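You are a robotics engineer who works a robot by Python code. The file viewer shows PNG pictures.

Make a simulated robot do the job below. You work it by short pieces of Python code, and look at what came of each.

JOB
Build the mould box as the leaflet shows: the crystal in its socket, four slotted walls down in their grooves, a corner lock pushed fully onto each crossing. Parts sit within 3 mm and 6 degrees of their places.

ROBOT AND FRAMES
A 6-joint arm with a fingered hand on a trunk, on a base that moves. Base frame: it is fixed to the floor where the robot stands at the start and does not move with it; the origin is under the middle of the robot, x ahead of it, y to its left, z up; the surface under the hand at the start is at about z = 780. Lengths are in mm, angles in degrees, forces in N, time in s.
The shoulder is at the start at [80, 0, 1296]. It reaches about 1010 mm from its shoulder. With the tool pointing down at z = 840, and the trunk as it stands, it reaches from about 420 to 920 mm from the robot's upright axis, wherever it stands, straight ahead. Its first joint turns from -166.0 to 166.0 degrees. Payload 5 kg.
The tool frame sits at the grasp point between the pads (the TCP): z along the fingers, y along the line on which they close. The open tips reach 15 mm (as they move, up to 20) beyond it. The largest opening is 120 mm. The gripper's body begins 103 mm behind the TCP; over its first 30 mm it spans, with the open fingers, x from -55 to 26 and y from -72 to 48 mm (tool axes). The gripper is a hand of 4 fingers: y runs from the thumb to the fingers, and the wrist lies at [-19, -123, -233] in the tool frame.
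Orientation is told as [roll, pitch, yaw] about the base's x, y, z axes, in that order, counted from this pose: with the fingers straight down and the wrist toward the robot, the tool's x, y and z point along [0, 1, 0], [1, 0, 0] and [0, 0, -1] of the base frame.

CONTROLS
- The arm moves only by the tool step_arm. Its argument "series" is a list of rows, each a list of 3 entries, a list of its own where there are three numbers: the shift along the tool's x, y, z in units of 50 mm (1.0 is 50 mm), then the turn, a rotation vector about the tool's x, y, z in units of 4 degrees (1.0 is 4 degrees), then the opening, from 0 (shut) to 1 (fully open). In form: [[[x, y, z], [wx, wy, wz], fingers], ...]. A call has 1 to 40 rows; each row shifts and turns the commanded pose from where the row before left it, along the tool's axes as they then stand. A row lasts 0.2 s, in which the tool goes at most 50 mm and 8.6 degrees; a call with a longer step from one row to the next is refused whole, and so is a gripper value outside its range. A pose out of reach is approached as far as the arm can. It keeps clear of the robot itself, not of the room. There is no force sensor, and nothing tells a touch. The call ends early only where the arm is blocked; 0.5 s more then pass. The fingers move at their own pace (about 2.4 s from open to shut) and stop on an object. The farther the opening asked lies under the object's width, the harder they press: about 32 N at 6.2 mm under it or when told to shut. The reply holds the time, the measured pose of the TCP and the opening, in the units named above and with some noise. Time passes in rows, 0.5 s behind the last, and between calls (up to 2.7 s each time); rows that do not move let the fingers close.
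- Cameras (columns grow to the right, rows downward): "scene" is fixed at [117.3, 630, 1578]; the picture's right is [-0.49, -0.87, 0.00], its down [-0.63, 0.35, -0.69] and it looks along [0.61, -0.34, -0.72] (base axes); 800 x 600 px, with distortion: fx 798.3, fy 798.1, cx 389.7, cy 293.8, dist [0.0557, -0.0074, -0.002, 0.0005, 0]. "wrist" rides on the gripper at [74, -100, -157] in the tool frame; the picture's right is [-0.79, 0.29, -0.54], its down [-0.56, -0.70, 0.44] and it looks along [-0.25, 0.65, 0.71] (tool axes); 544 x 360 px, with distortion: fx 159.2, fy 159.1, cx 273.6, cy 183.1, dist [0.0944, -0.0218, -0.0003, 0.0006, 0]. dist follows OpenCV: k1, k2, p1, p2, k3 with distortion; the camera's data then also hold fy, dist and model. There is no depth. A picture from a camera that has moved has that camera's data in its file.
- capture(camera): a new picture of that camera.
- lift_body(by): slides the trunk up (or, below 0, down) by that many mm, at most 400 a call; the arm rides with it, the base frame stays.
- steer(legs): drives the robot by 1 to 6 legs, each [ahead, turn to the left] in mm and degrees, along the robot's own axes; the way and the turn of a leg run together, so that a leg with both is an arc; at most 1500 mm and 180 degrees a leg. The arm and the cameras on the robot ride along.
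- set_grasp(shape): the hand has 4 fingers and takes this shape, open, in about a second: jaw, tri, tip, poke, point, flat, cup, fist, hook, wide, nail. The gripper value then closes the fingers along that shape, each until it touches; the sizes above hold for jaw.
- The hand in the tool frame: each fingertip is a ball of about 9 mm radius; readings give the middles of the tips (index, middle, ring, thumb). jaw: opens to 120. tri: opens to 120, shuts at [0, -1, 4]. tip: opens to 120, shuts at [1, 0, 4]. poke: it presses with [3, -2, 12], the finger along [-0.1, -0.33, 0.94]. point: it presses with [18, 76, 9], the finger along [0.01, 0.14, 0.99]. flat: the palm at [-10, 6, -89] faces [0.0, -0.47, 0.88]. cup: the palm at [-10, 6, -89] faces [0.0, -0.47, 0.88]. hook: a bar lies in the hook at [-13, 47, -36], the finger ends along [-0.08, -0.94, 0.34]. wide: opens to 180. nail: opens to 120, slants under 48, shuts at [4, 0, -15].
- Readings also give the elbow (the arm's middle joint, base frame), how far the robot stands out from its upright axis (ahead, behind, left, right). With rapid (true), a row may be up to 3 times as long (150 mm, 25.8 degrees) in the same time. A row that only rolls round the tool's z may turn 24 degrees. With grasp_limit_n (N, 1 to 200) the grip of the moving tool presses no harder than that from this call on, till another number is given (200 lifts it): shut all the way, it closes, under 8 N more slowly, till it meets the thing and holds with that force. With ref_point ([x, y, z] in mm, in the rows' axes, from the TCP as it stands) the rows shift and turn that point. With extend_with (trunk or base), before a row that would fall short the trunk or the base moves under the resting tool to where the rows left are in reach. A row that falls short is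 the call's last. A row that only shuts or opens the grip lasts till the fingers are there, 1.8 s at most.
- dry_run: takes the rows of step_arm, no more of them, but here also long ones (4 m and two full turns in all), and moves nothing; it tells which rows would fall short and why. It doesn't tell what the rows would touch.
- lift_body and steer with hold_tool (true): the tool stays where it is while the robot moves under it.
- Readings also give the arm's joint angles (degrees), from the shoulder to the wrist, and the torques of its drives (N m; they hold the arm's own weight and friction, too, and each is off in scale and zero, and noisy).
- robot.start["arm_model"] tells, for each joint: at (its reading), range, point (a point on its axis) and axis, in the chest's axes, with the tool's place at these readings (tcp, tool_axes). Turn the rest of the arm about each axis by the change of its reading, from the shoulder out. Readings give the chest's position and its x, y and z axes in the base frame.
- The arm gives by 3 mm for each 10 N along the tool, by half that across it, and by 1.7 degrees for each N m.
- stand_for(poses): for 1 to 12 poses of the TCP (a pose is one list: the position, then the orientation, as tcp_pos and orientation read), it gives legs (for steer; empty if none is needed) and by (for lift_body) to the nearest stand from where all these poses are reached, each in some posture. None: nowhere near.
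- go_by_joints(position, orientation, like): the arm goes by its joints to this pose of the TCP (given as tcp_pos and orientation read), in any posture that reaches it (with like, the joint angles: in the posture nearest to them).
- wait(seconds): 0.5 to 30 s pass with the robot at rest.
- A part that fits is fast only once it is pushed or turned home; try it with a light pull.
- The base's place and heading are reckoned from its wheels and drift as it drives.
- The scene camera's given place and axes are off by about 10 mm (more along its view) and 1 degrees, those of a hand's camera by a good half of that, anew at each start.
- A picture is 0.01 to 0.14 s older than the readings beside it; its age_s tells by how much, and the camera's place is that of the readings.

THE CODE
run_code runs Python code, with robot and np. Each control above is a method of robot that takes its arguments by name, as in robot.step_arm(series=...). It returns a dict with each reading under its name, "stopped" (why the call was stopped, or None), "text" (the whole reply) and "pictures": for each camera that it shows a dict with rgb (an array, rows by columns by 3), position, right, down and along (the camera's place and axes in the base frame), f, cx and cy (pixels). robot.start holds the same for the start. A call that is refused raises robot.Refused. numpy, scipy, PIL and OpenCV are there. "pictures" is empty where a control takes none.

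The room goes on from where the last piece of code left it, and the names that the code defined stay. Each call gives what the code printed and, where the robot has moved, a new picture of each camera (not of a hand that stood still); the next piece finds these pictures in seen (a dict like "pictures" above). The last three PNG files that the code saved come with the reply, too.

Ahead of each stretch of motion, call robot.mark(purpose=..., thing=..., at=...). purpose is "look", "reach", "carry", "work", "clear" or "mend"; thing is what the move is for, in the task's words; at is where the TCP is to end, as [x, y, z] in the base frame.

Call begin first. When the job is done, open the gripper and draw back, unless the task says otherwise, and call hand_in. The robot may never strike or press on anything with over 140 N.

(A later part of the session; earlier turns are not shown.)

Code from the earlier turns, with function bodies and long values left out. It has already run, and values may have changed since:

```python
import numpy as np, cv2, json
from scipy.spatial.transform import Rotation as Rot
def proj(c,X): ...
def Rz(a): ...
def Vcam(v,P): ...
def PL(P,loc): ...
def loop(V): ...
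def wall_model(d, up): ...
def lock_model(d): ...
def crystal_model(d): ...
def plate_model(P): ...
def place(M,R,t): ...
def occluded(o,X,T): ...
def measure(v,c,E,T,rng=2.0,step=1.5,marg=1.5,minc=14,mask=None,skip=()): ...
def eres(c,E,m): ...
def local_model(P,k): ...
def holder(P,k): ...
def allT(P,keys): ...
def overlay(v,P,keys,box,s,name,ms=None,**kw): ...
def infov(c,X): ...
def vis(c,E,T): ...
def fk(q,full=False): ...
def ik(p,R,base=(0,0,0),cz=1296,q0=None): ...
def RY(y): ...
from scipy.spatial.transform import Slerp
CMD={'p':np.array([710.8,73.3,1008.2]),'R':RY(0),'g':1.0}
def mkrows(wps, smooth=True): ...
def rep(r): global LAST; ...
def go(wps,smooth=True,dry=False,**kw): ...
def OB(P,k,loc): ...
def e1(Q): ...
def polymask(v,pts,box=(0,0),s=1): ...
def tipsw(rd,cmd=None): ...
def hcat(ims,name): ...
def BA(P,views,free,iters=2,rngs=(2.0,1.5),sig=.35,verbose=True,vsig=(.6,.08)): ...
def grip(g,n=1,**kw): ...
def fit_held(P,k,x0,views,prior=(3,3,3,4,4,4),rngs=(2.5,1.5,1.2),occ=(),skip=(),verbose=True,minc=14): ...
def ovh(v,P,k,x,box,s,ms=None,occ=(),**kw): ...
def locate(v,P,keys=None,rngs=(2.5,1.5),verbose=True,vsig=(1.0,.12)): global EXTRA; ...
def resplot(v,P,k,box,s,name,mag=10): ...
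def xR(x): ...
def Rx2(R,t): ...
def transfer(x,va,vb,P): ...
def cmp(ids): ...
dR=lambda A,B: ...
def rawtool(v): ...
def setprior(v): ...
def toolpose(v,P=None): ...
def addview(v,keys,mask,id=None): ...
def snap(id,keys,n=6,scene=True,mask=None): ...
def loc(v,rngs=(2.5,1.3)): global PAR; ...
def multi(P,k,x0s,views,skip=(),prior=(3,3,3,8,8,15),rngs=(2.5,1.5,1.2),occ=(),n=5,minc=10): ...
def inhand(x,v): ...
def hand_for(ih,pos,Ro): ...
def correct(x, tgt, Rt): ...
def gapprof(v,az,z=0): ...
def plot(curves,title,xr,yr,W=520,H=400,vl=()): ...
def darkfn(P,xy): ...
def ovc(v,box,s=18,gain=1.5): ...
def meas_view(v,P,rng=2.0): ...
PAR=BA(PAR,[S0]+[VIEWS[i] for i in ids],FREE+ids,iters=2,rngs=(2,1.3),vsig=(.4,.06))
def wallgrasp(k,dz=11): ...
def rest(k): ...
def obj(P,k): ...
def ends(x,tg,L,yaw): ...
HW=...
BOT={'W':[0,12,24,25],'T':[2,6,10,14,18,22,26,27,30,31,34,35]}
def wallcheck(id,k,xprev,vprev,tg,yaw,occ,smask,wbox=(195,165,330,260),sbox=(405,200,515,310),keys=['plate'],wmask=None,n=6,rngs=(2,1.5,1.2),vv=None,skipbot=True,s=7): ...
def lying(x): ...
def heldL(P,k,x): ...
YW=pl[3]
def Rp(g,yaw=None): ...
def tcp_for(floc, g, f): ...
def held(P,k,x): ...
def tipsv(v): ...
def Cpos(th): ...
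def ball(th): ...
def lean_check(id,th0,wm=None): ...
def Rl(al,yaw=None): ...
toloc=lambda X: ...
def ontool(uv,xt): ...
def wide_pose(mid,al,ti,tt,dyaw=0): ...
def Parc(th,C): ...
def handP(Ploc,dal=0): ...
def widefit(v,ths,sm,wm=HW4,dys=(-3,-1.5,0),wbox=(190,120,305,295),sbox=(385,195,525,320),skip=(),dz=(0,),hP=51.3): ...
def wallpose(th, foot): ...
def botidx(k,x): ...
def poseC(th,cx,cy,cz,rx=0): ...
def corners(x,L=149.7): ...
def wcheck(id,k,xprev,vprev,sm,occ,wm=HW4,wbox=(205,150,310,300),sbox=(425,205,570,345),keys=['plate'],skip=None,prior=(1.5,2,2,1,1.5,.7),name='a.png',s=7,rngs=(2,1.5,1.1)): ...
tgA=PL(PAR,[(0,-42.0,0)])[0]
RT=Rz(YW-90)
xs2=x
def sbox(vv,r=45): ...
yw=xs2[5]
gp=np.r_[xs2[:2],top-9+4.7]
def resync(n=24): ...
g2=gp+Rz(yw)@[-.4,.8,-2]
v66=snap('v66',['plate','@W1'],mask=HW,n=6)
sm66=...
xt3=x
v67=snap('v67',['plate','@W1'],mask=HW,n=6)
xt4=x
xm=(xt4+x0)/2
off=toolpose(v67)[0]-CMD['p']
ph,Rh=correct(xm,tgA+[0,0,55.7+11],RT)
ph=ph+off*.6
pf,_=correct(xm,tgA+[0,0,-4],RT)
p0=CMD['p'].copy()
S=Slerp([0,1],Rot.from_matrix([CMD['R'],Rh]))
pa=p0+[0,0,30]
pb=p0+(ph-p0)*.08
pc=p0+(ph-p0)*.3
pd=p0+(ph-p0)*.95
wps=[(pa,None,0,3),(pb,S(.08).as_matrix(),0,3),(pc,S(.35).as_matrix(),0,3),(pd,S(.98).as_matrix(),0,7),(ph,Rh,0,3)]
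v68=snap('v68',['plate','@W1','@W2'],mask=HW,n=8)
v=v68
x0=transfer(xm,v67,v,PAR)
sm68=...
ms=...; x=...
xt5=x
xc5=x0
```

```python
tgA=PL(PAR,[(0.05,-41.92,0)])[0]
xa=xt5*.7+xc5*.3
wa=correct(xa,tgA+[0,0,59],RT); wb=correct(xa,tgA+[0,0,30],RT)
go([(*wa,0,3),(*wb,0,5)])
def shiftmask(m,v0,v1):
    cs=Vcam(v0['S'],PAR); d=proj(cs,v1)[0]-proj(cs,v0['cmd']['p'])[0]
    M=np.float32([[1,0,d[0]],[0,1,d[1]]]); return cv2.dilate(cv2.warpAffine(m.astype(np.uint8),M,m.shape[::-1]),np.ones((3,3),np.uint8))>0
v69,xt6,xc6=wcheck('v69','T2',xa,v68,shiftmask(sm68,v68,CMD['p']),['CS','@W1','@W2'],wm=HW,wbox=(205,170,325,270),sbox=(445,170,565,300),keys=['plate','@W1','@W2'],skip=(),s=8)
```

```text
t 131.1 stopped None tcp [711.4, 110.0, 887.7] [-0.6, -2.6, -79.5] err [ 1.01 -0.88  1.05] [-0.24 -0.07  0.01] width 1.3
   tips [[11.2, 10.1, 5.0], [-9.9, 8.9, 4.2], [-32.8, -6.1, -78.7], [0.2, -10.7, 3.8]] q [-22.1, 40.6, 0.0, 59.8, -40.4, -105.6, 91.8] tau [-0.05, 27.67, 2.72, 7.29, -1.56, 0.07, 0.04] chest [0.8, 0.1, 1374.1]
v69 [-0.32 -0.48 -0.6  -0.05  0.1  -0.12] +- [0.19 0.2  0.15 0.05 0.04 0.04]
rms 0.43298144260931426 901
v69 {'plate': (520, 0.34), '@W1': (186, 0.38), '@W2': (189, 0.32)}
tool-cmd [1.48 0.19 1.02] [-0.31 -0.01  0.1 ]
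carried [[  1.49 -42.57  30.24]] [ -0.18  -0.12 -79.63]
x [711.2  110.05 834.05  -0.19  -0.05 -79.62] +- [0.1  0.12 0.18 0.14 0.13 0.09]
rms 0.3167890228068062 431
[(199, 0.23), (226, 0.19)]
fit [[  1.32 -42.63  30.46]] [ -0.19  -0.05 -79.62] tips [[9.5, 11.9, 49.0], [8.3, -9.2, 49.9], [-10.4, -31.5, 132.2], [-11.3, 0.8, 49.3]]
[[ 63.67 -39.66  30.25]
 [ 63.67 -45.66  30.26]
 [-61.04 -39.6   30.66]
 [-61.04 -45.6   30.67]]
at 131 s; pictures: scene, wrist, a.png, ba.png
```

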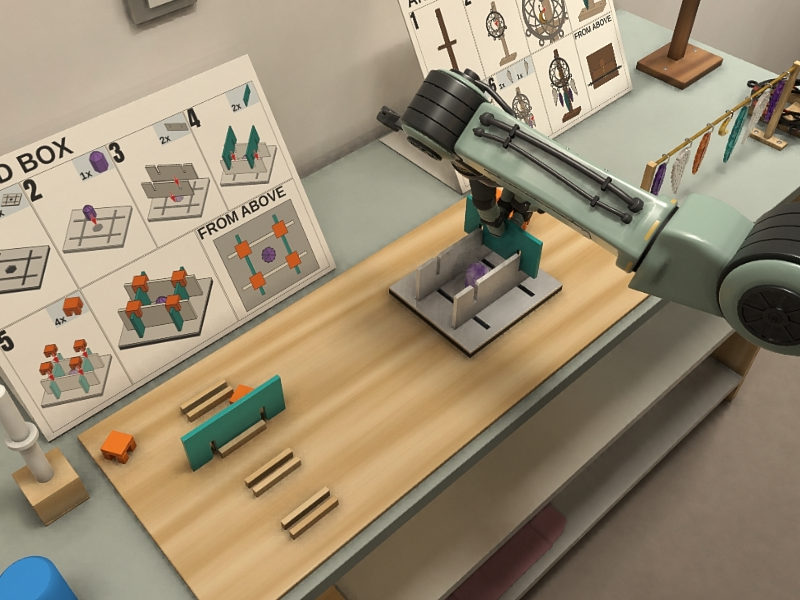

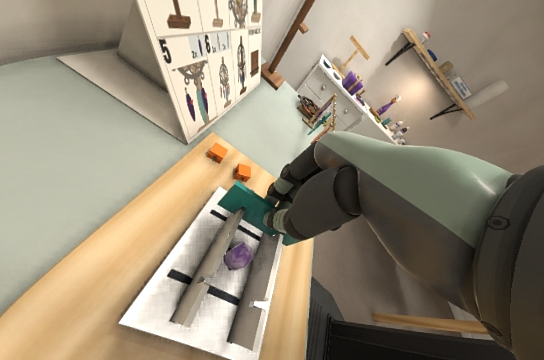

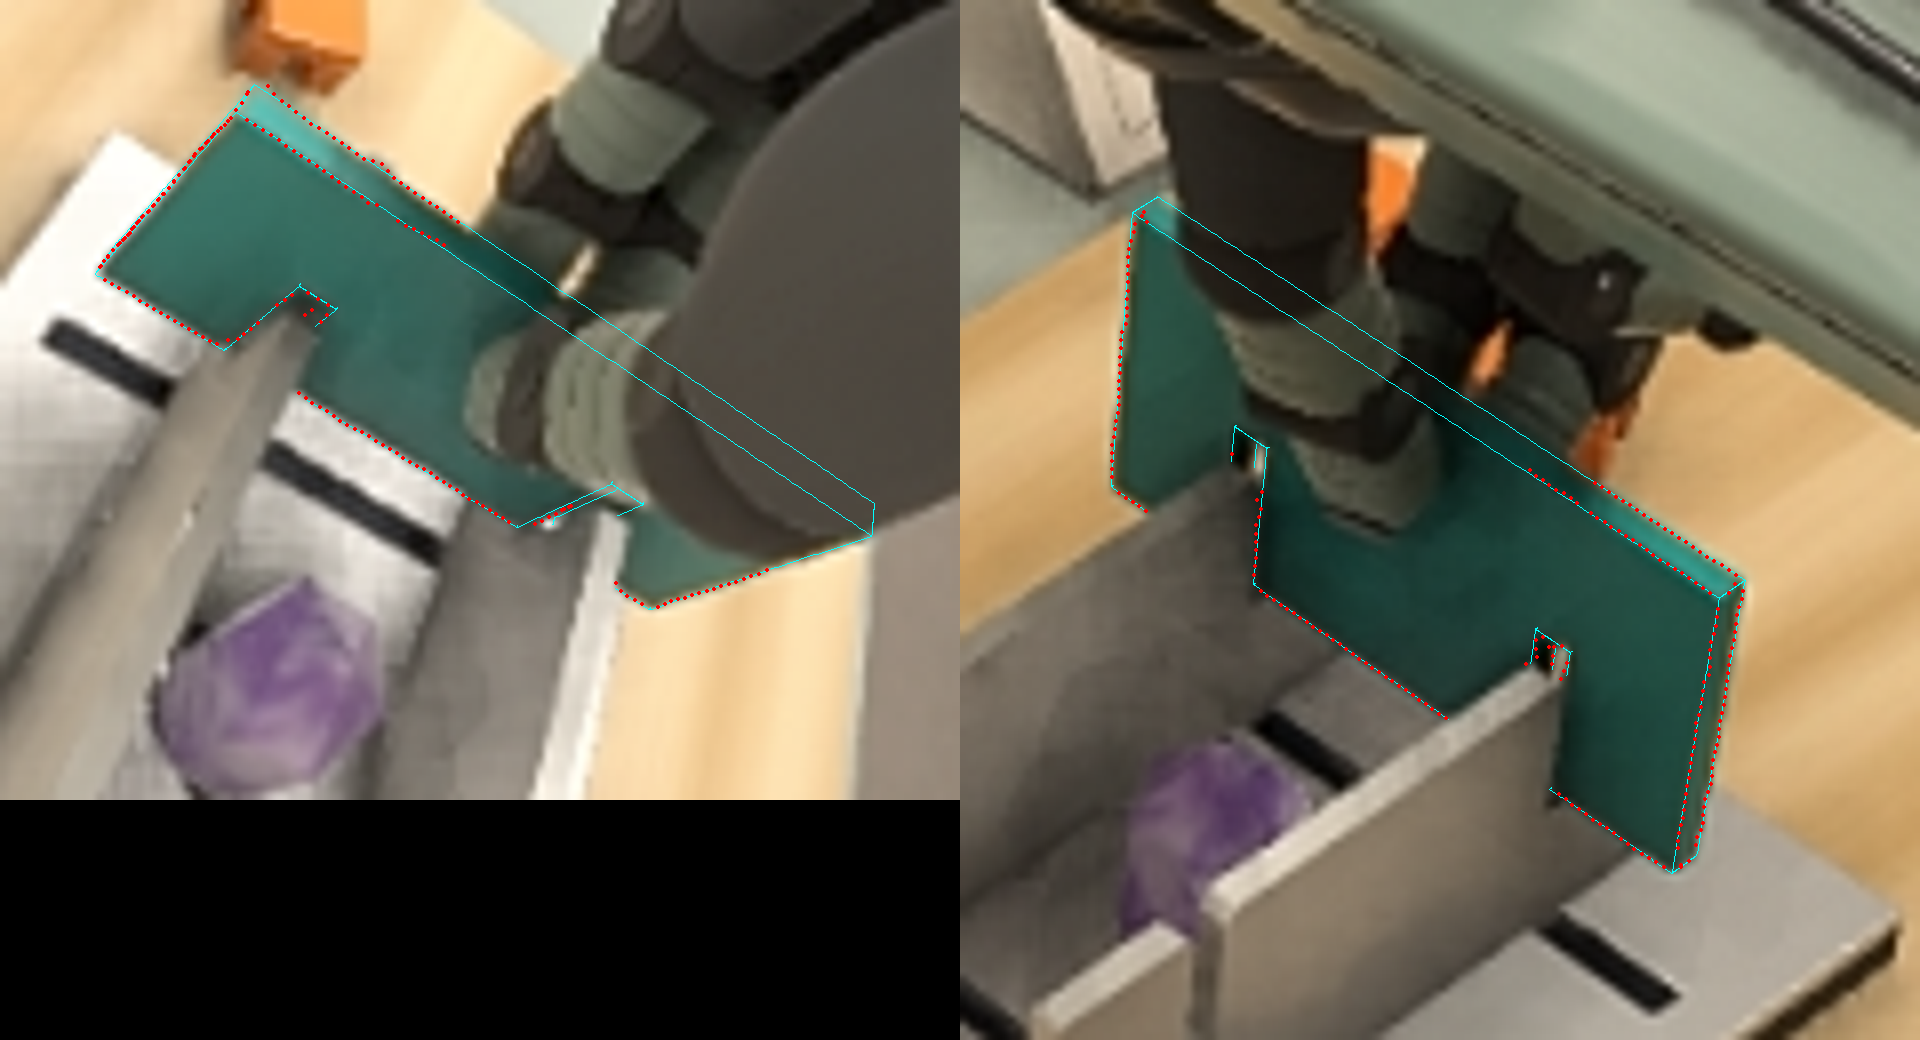

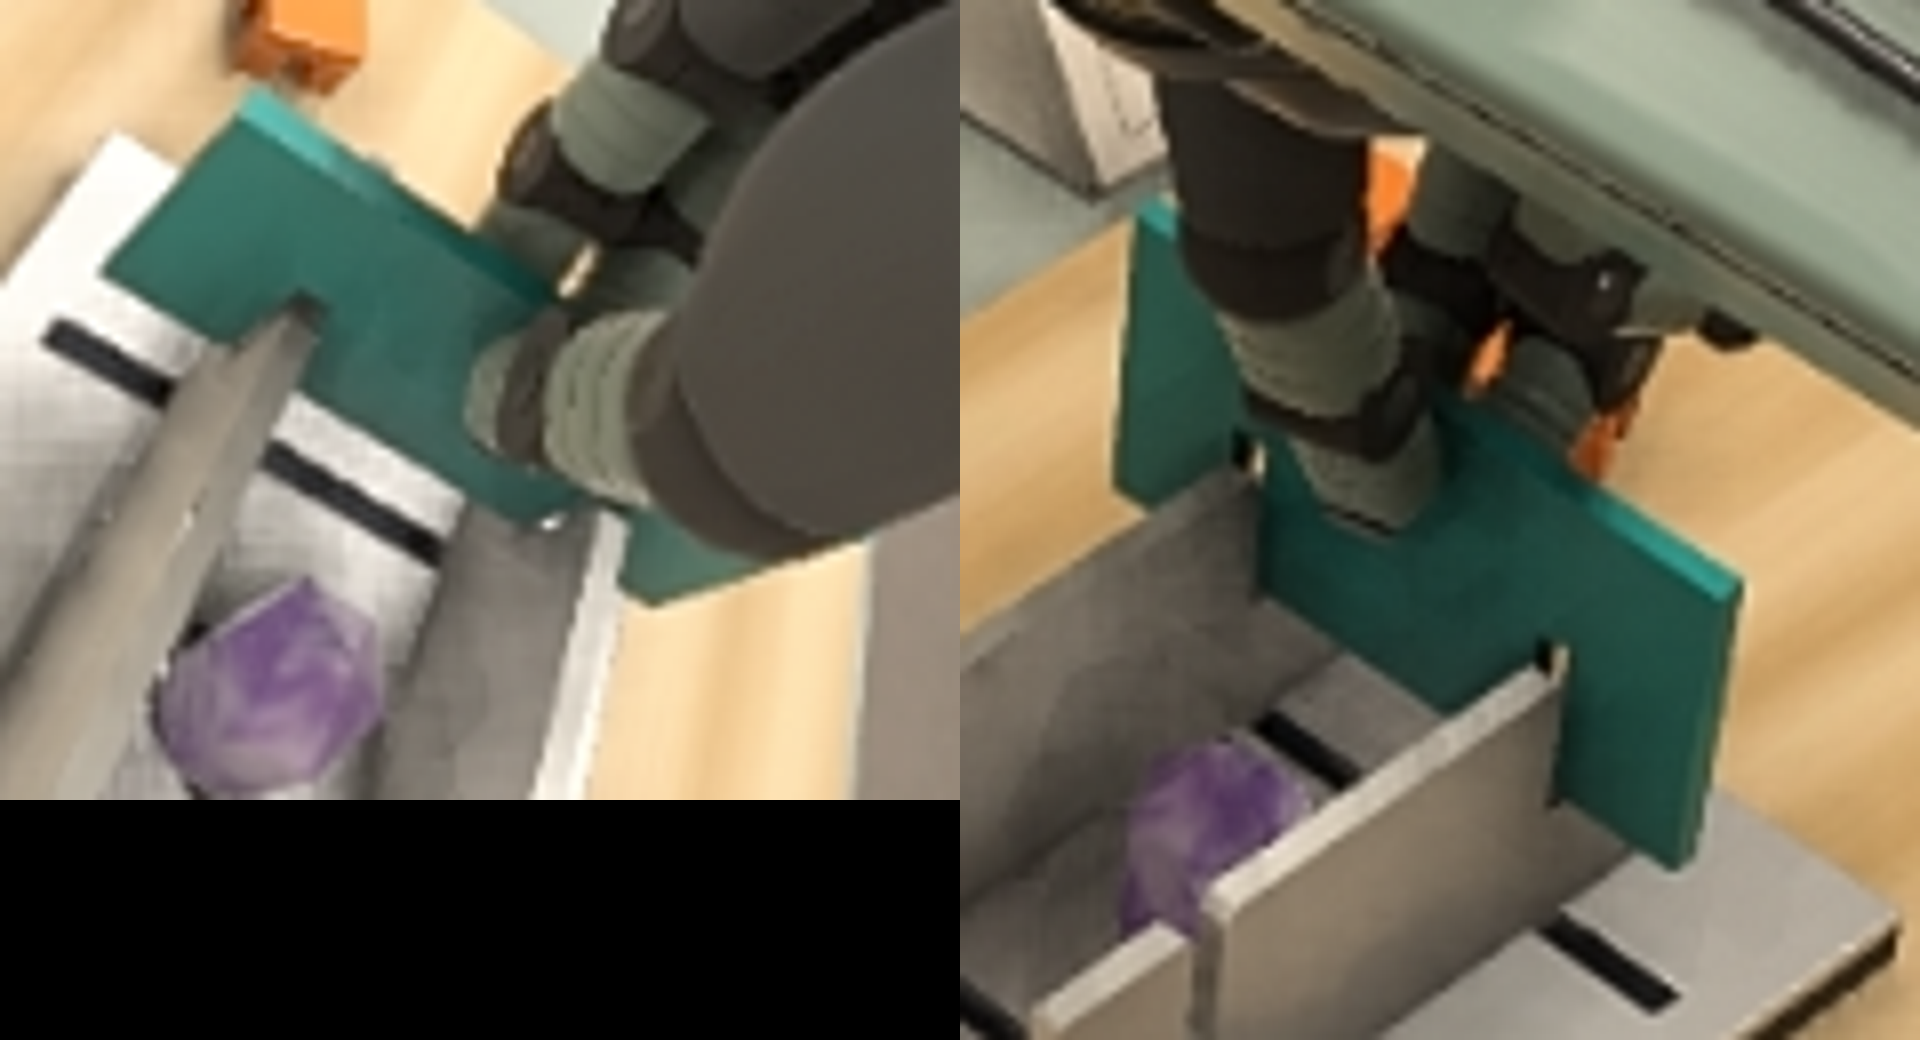

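```python
xa=xt6*.7+xc6*.3
wa=correct(xa,tgA+[0,0,28],RT); wm_=correct(xa,tgA+[0,0,22],RT); wb=correct(xa,tgA+[0,0,2.5],RT)
go([(*wa,0,2),(*wm_,0,2),(*wb,0,4)])
v70,xt7,xc7=wcheck('v70','T2',xa,v69,shiftmask(sm68,v68,CMD['p']),['CS','@W1','@W2'],wm=HW,wbox=(205,170,325,270),sbox=(445,170,565,300),keys=['plate','@W1','@W2'],s=8)
```

```text
t 133.2 stopped None tcp [708.6, 111.4, 859.2] [0.0, -2.2, -79.4] err [-0.21  0.18  0.45] [ 0.16 -0.41  0.11] width 1.1
   tips [[11.2, 10.1, 5.0], [-11.8, 9.2, 5.2], [-32.2, -4.5, -78.0], [0.2, -10.7, 3.8]] q [-22.1, 39.7, 0.0, 57.0, -39.4, -102.4, 94.6] tau [0.43, 26.86, 1.98, 6.79, -1.3, -0.15, -0.04] chest [0.8, 0.0, 1374.1]
v70 [-1.32 -0.51  0.25 -0.12  0.13 -0.25] +- [0.17 0.19 0.14 0.05 0.05 0.04]
rms 0.584124668411112 871
v70 {'plate': (456, 0.47), '@W1': (222, 0.47), '@W2': (187, 0.46)}
tool-cmd [ 0.91  0.25 -0.12] [0.05 0.04 0.19]
carried [[ -0.48 -41.41   1.35]] [  0.02   0.37 -79.51]
x [708.86 111.21 804.76  -0.09   1.13 -79.57] +- [0.14 0.23 0.34 0.17 0.42 0.12]
rms 0.33065035527754416 292
[(119, 0.23), (167, 0.22)]
fit [[ -0.77 -41.07   1.16]] [ -0.09   1.13 -79.57] tips [[9.2, 12.0, 49.4], [8.4, -11.0, 49.3], [-10.1, -30.9, 131.7], [-11.6, 0.9, 49.4]]
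[[ 61.58 -38.04   1.12]
 [ 61.58 -44.04   1.  ]
 [-63.12 -38.1    1.32]
 [-63.12 -44.1    1.21]]
at 133 s; pictures: scene, wrist, a.png, ba.png
```

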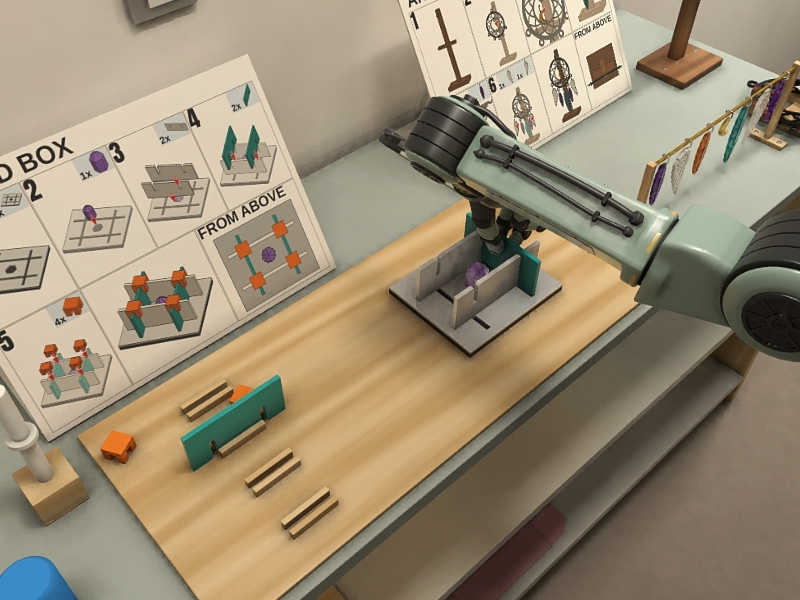

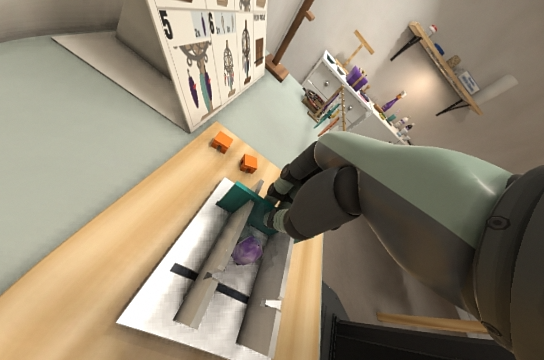

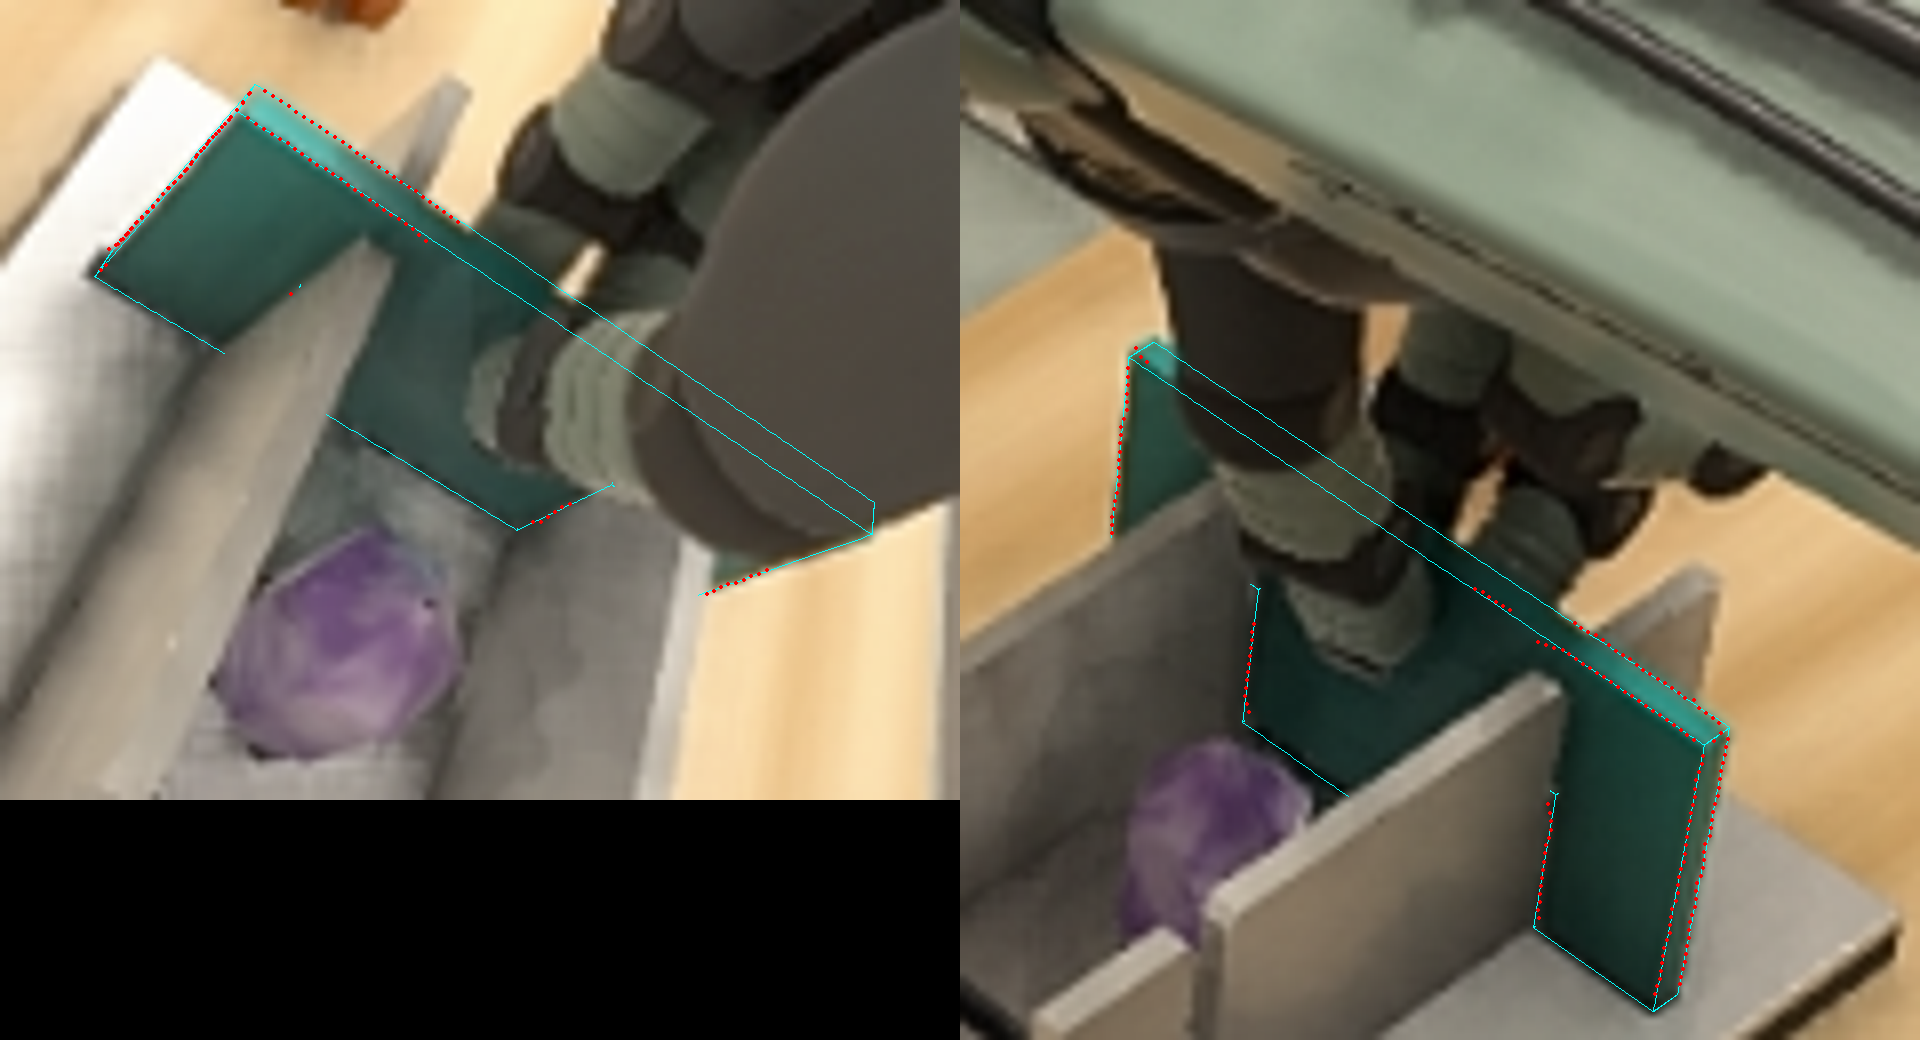

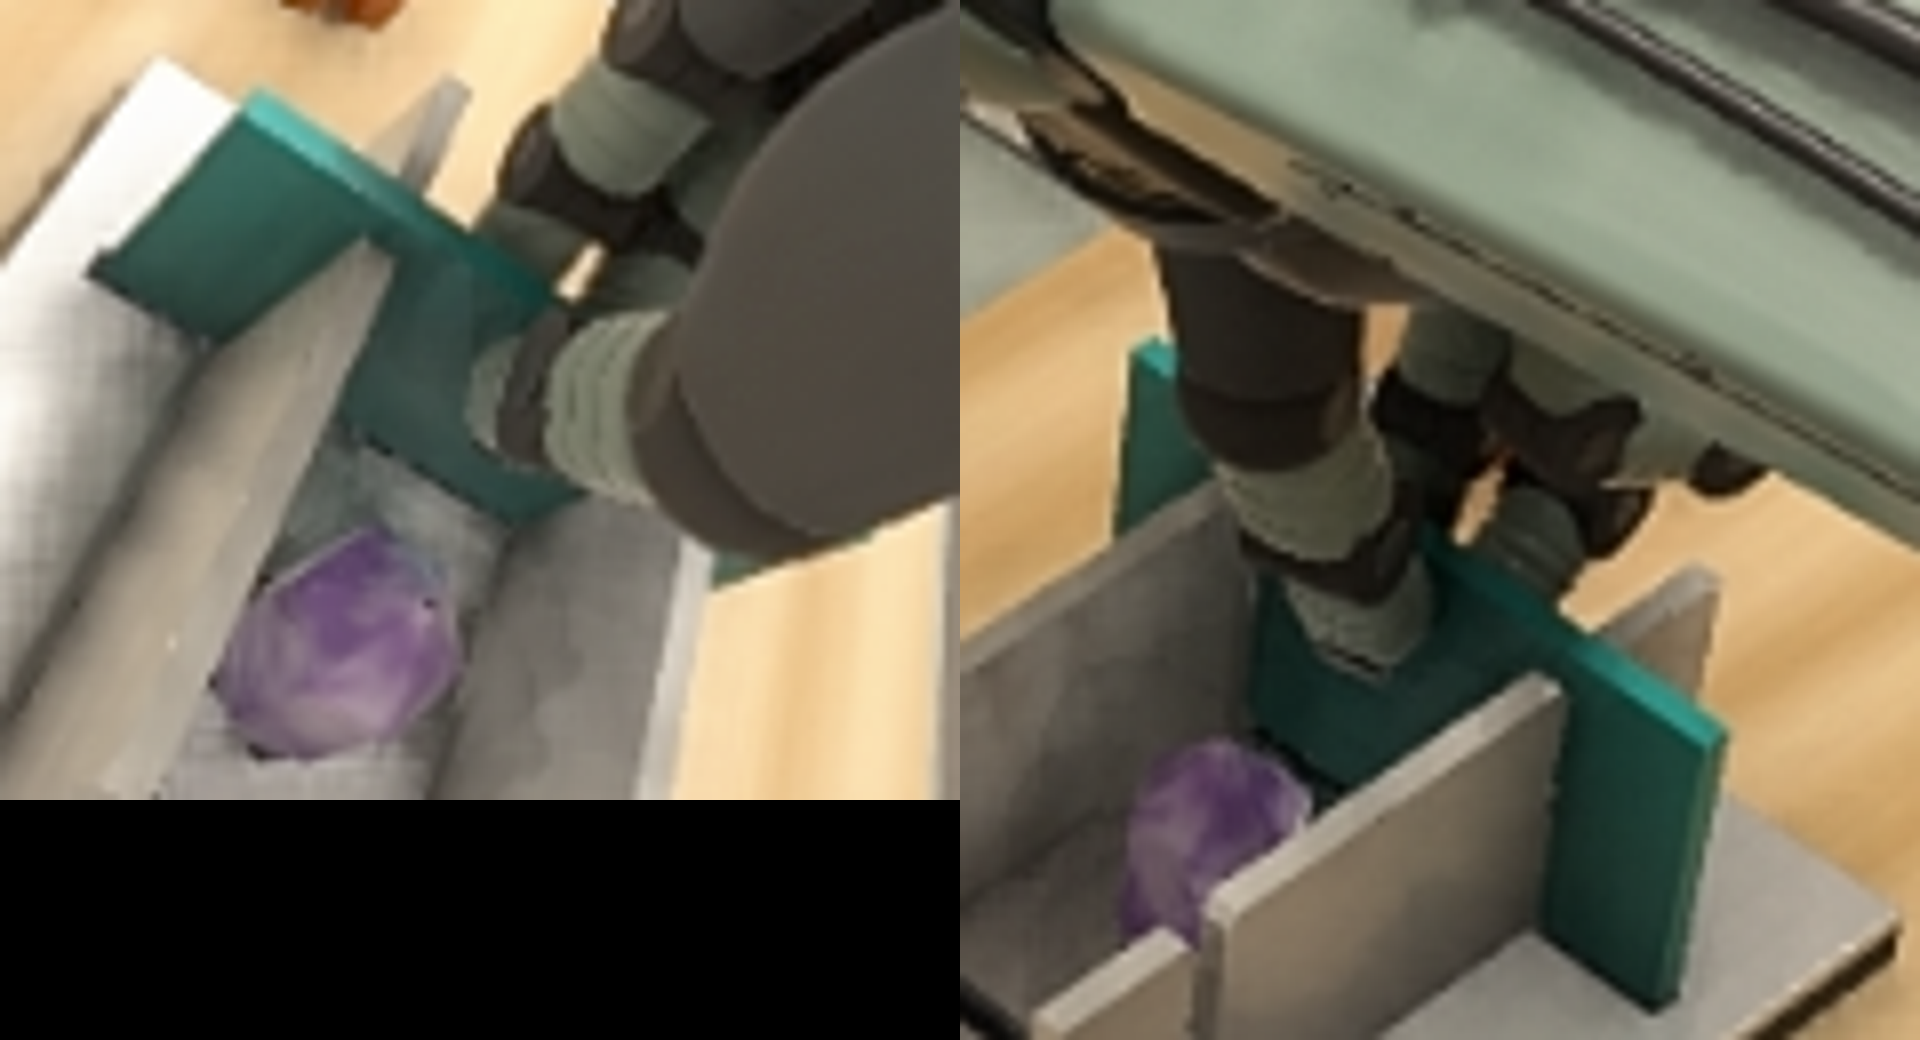

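```python
xa=xt7*.35+xc7*.65
wa=correct(xa,tgA+[0,0,.8],RT); wb=correct(xa,tgA+[0,0,-4.6],RT)
go([(*wa,0,1),(*wb,0,3)])
v71,xt8,xc8=wcheck('v71','T2',xa,v70,shiftmask(sm68,v68,CMD['p']),['CS','@W1','@W2'],wm=HW,wbox=(205,170,325,270),sbox=(445,180,565,310),keys=['plate'],s=8,rngs=(3,2,1.1))
```

```text
t 134.4 stopped None tcp [710.4, 112.9, 854.8] [-0.4, -2.7, -79.3] err [0.98 1.6  1.94] [0.22 0.03 0.26] width 1.1
   tips [[11.2, 10.1, 5.0], [-11.8, 9.2, 5.2], [-32.2, -4.5, -78.0], [0.2, -10.7, 3.8]] q [-22.2, 40.4, 0.0, 54.7, -39.7, -101.6, 95.4] tau [-0.96, 24.01, 2.11, 3.98, -0.49, -0.46, -0.11] chest [0.7, -0.1, 1374.1]
v71 [ 0.21 -0.54 -0.61 -0.02 -0.   -0.06] +- [0.24 0.21 0.16 0.05 0.05 0.05]
rms 0.4771547078004261 437
v71 {'plate': (431, 0.34)}
tool-cmd [1.84 0.56 2.91] [0.15 0.12 0.25]
carried [[  0.96 -41.69  -1.58]] [ -0.06   0.1  -79.53]
x [709.15 110.52 802.25  -1.7   -0.28 -79.89] +- [0.14 0.22 0.35 0.17 0.4  0.12]
rms 0.301640726338527 277
[(122, 0.21), (149, 0.18)]
fit [[ -0.61 -41.8   -1.34]] [ -1.7   -0.28 -79.89] tips [[9.5, 12.1, 49.2], [8.9, -10.9, 48.5], [-8.2, -33.2, 130.6], [-11.2, 0.9, 49.3]]
[[ 61.73 -39.12  -3.2 ]
 [ 61.7  -45.12  -3.17]
 [-62.92 -38.47   0.5 ]
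 [-62.95 -44.47   0.53]]
at 134 s; pictures: scene, wrist, a.png, ba.png
```

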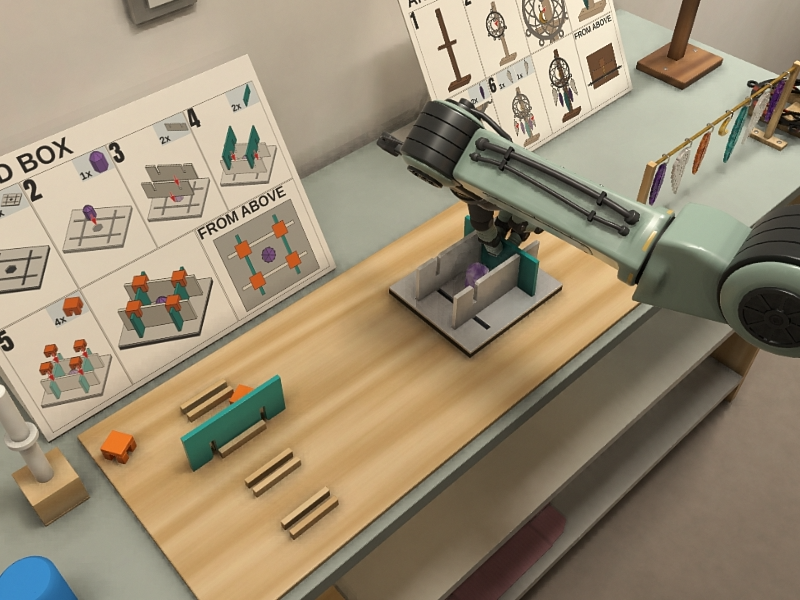

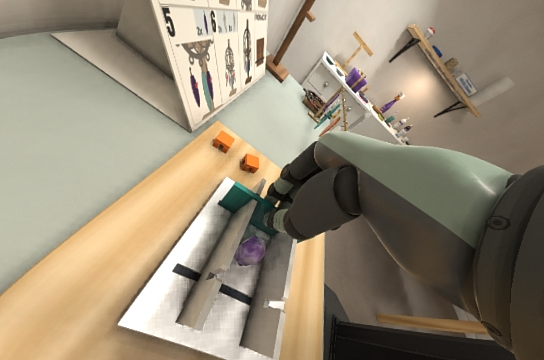

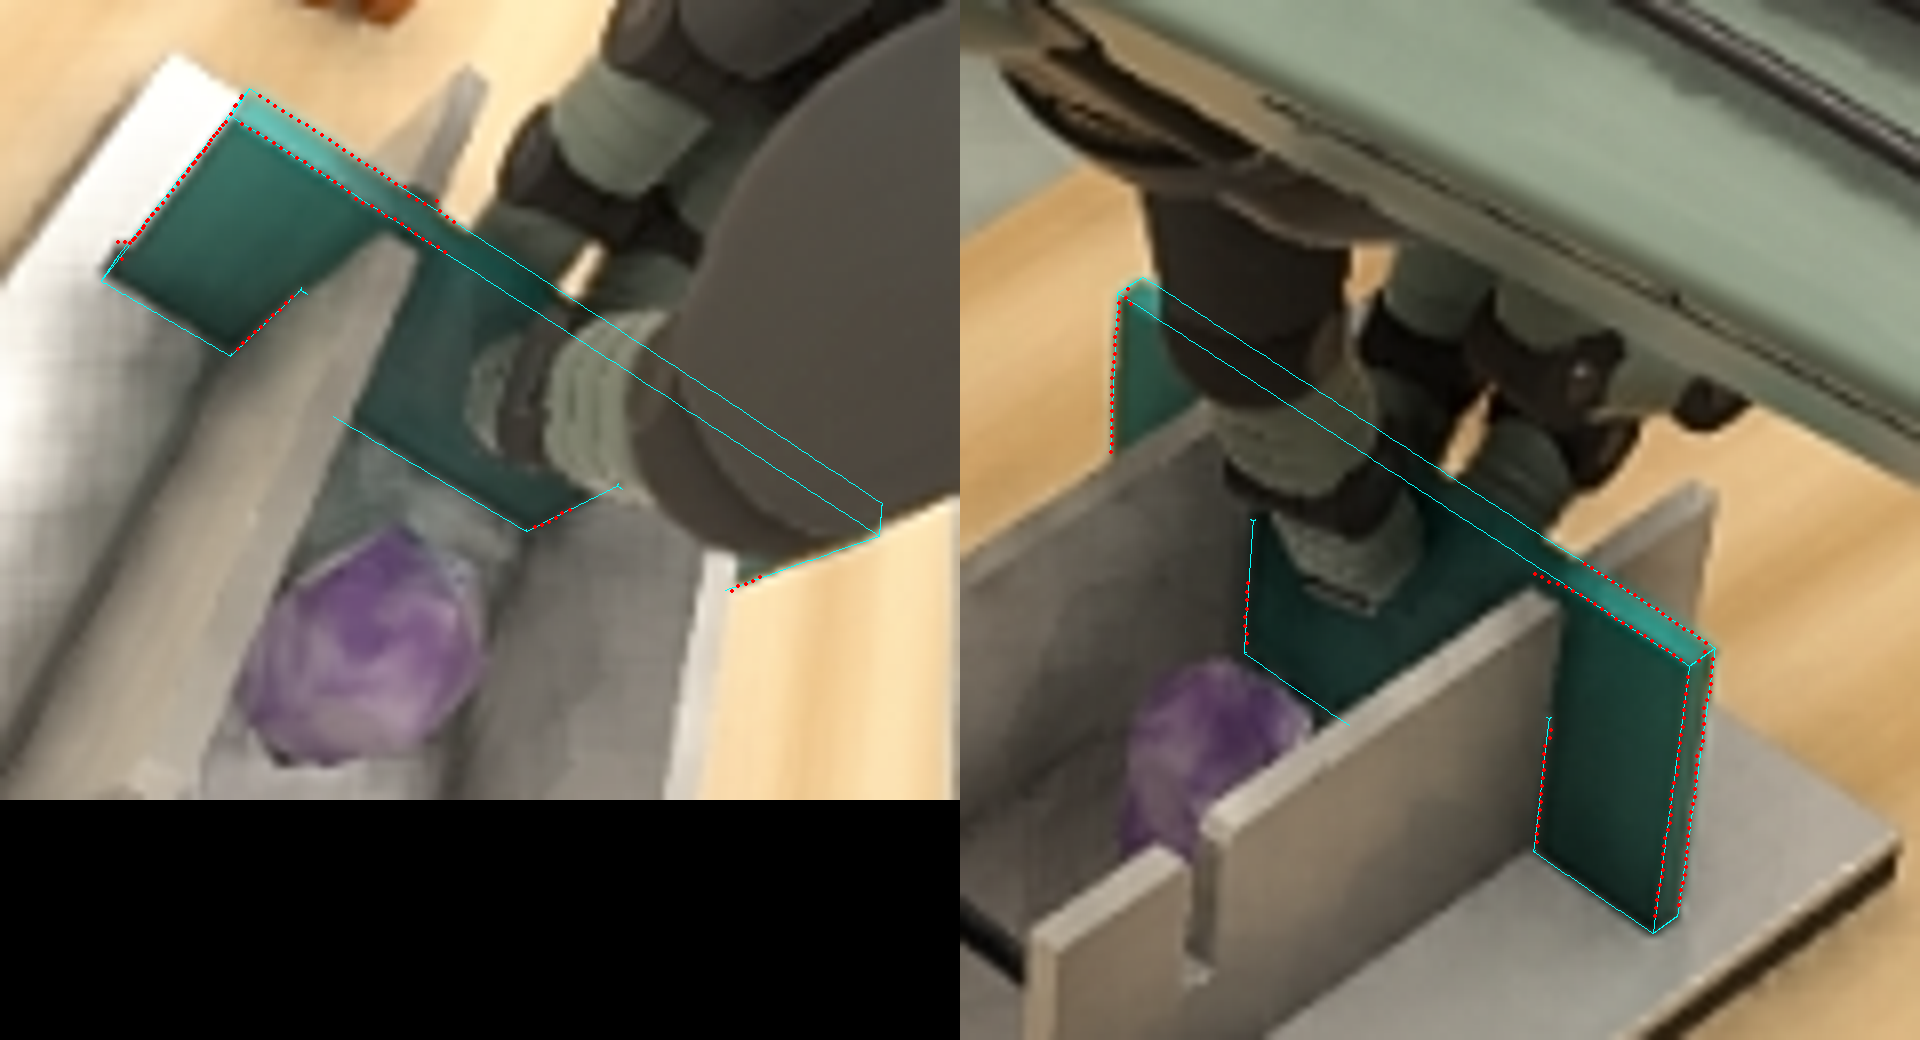

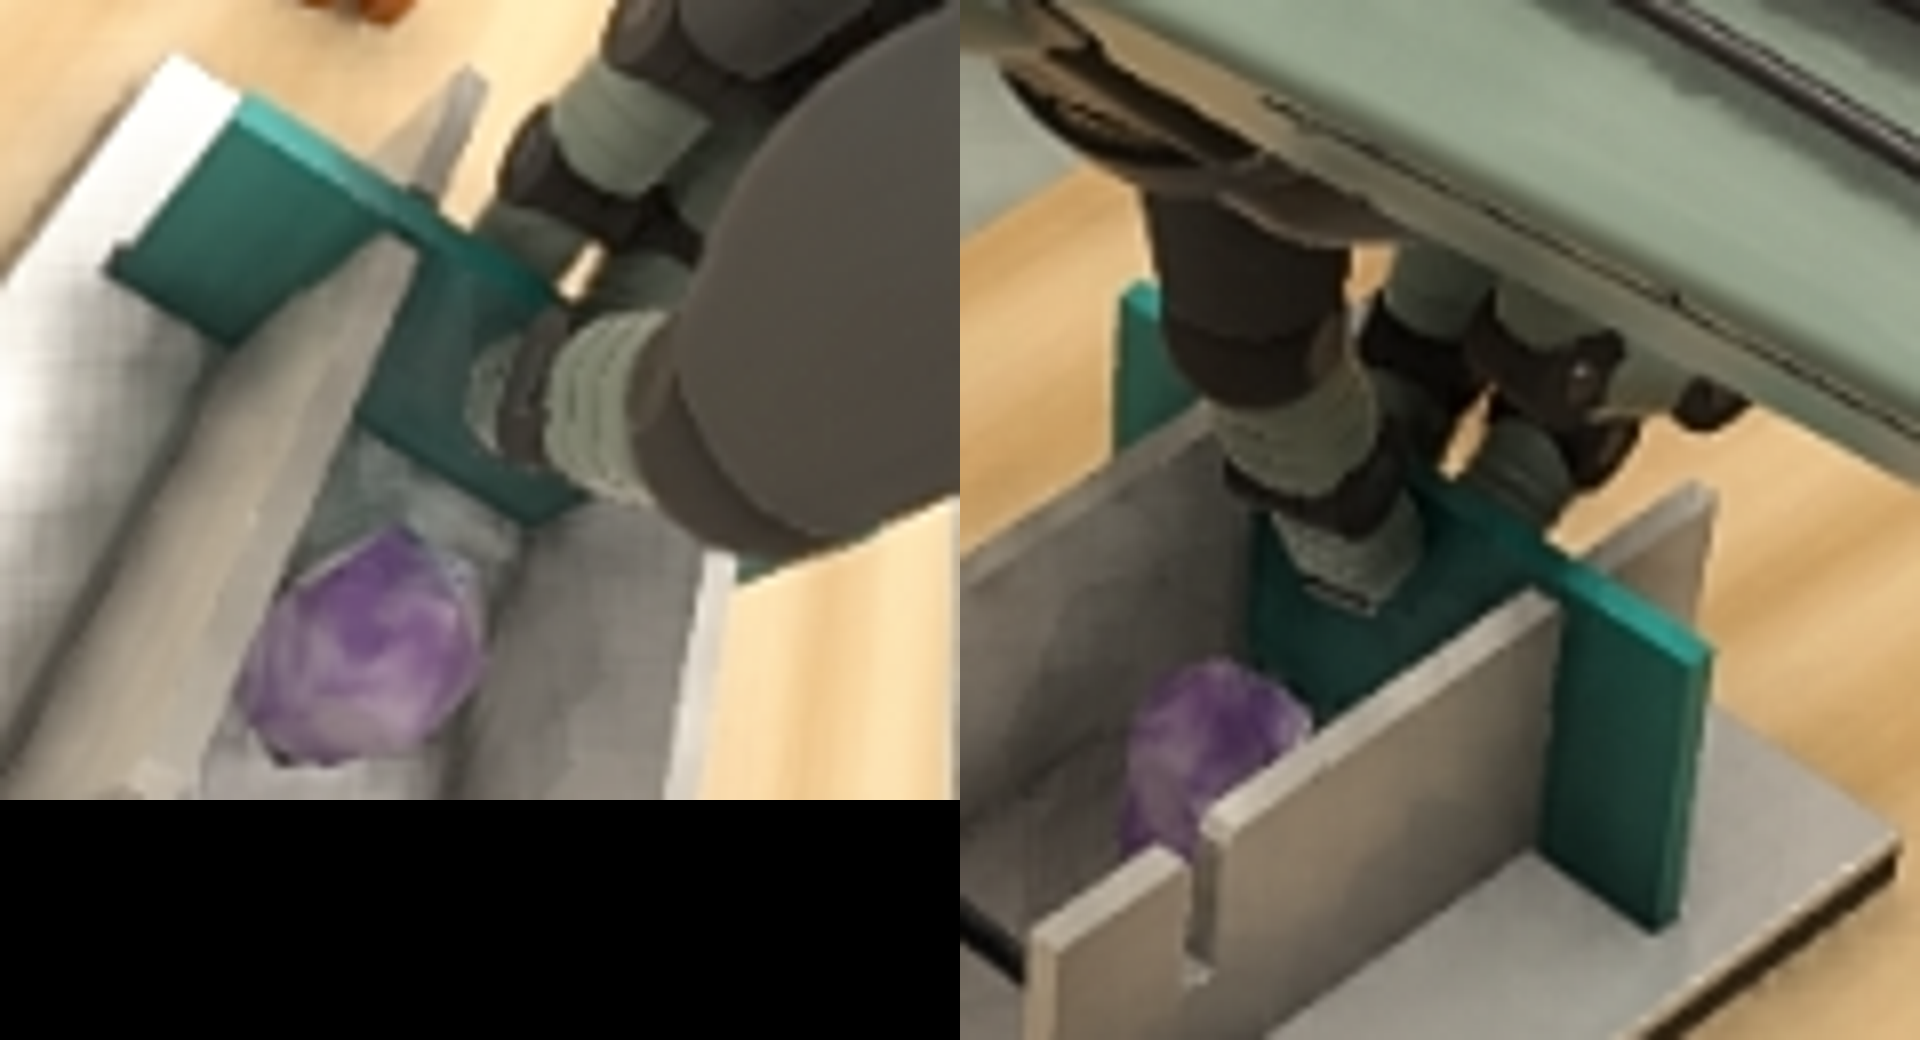

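```python
go([(CMD['p']+Rz(YW)@[1.4,-.5,0.4],None,0,2)])
v72,xt9,xc9=wcheck('v72','T2',xt8,v71,shiftmask(sm68,v68,CMD['p']),['CS','@W1','@W2'],wm=HW,wbox=(205,170,325,270),sbox=(445,180,565,310),keys=['plate'],s=8,rngs=(3,2,1.1),prior=(2,2,3,2,1.5,.7))
```

```text
t 135.1 stopped None tcp [710.6, 112.9, 854.9] [-0.5, -2.7, -79.3] err [-0.29  1.84  1.64] [0.2  0.12 0.25] width 1.1
   tips [[11.2, 10.1, 5.0], [-11.8, 9.2, 5.2], [-32.2, -4.5, -78.0], [0.2, -10.7, 3.8]] q [-22.2, 40.5, 0.0, 54.5, -39.7, -101.6, 95.3] tau [0.68, 25.0, 2.28, 5.16, -0.69, 0.0, -0.06] chest [0.6, -0.2, 1374.1]
v72 [ 0.14 -0.58 -0.68 -0.02 -0.01 -0.05] +- [0.24 0.21 0.16 0.05 0.05 0.05]
rms 0.4805244901329092 438
v72 {'plate': (432, 0.34)}
tool-cmd [0.51 0.84 2.52] [0.14 0.2  0.27]
carried [[ -0.54 -41.77  -1.32]] [ -1.78  -0.28 -79.87]
x [709.11 110.52 802.15  -1.83  -0.23 -79.9 ] +- [0.15 0.23 0.35 0.18 0.41 0.12]
rms 0.2729546121053005 278
[(121, 0.19), (151, 0.18)]
fit [[ -0.66 -41.79  -1.44]] [ -1.83  -0.23 -79.9 ] tips [[9.4, 12.2, 49.4], [8.8, -10.8, 48.6], [-8.3, -33.2, 130.7], [-11.3, 1.0, 49.4]]
[[ 61.68 -39.13  -3.44]
 [ 61.65 -45.13  -3.42]
 [-62.96 -38.46   0.55]
 [-62.99 -44.46   0.57]]
at 135 s; pictures: scene, wrist, a.png, ba.png
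```

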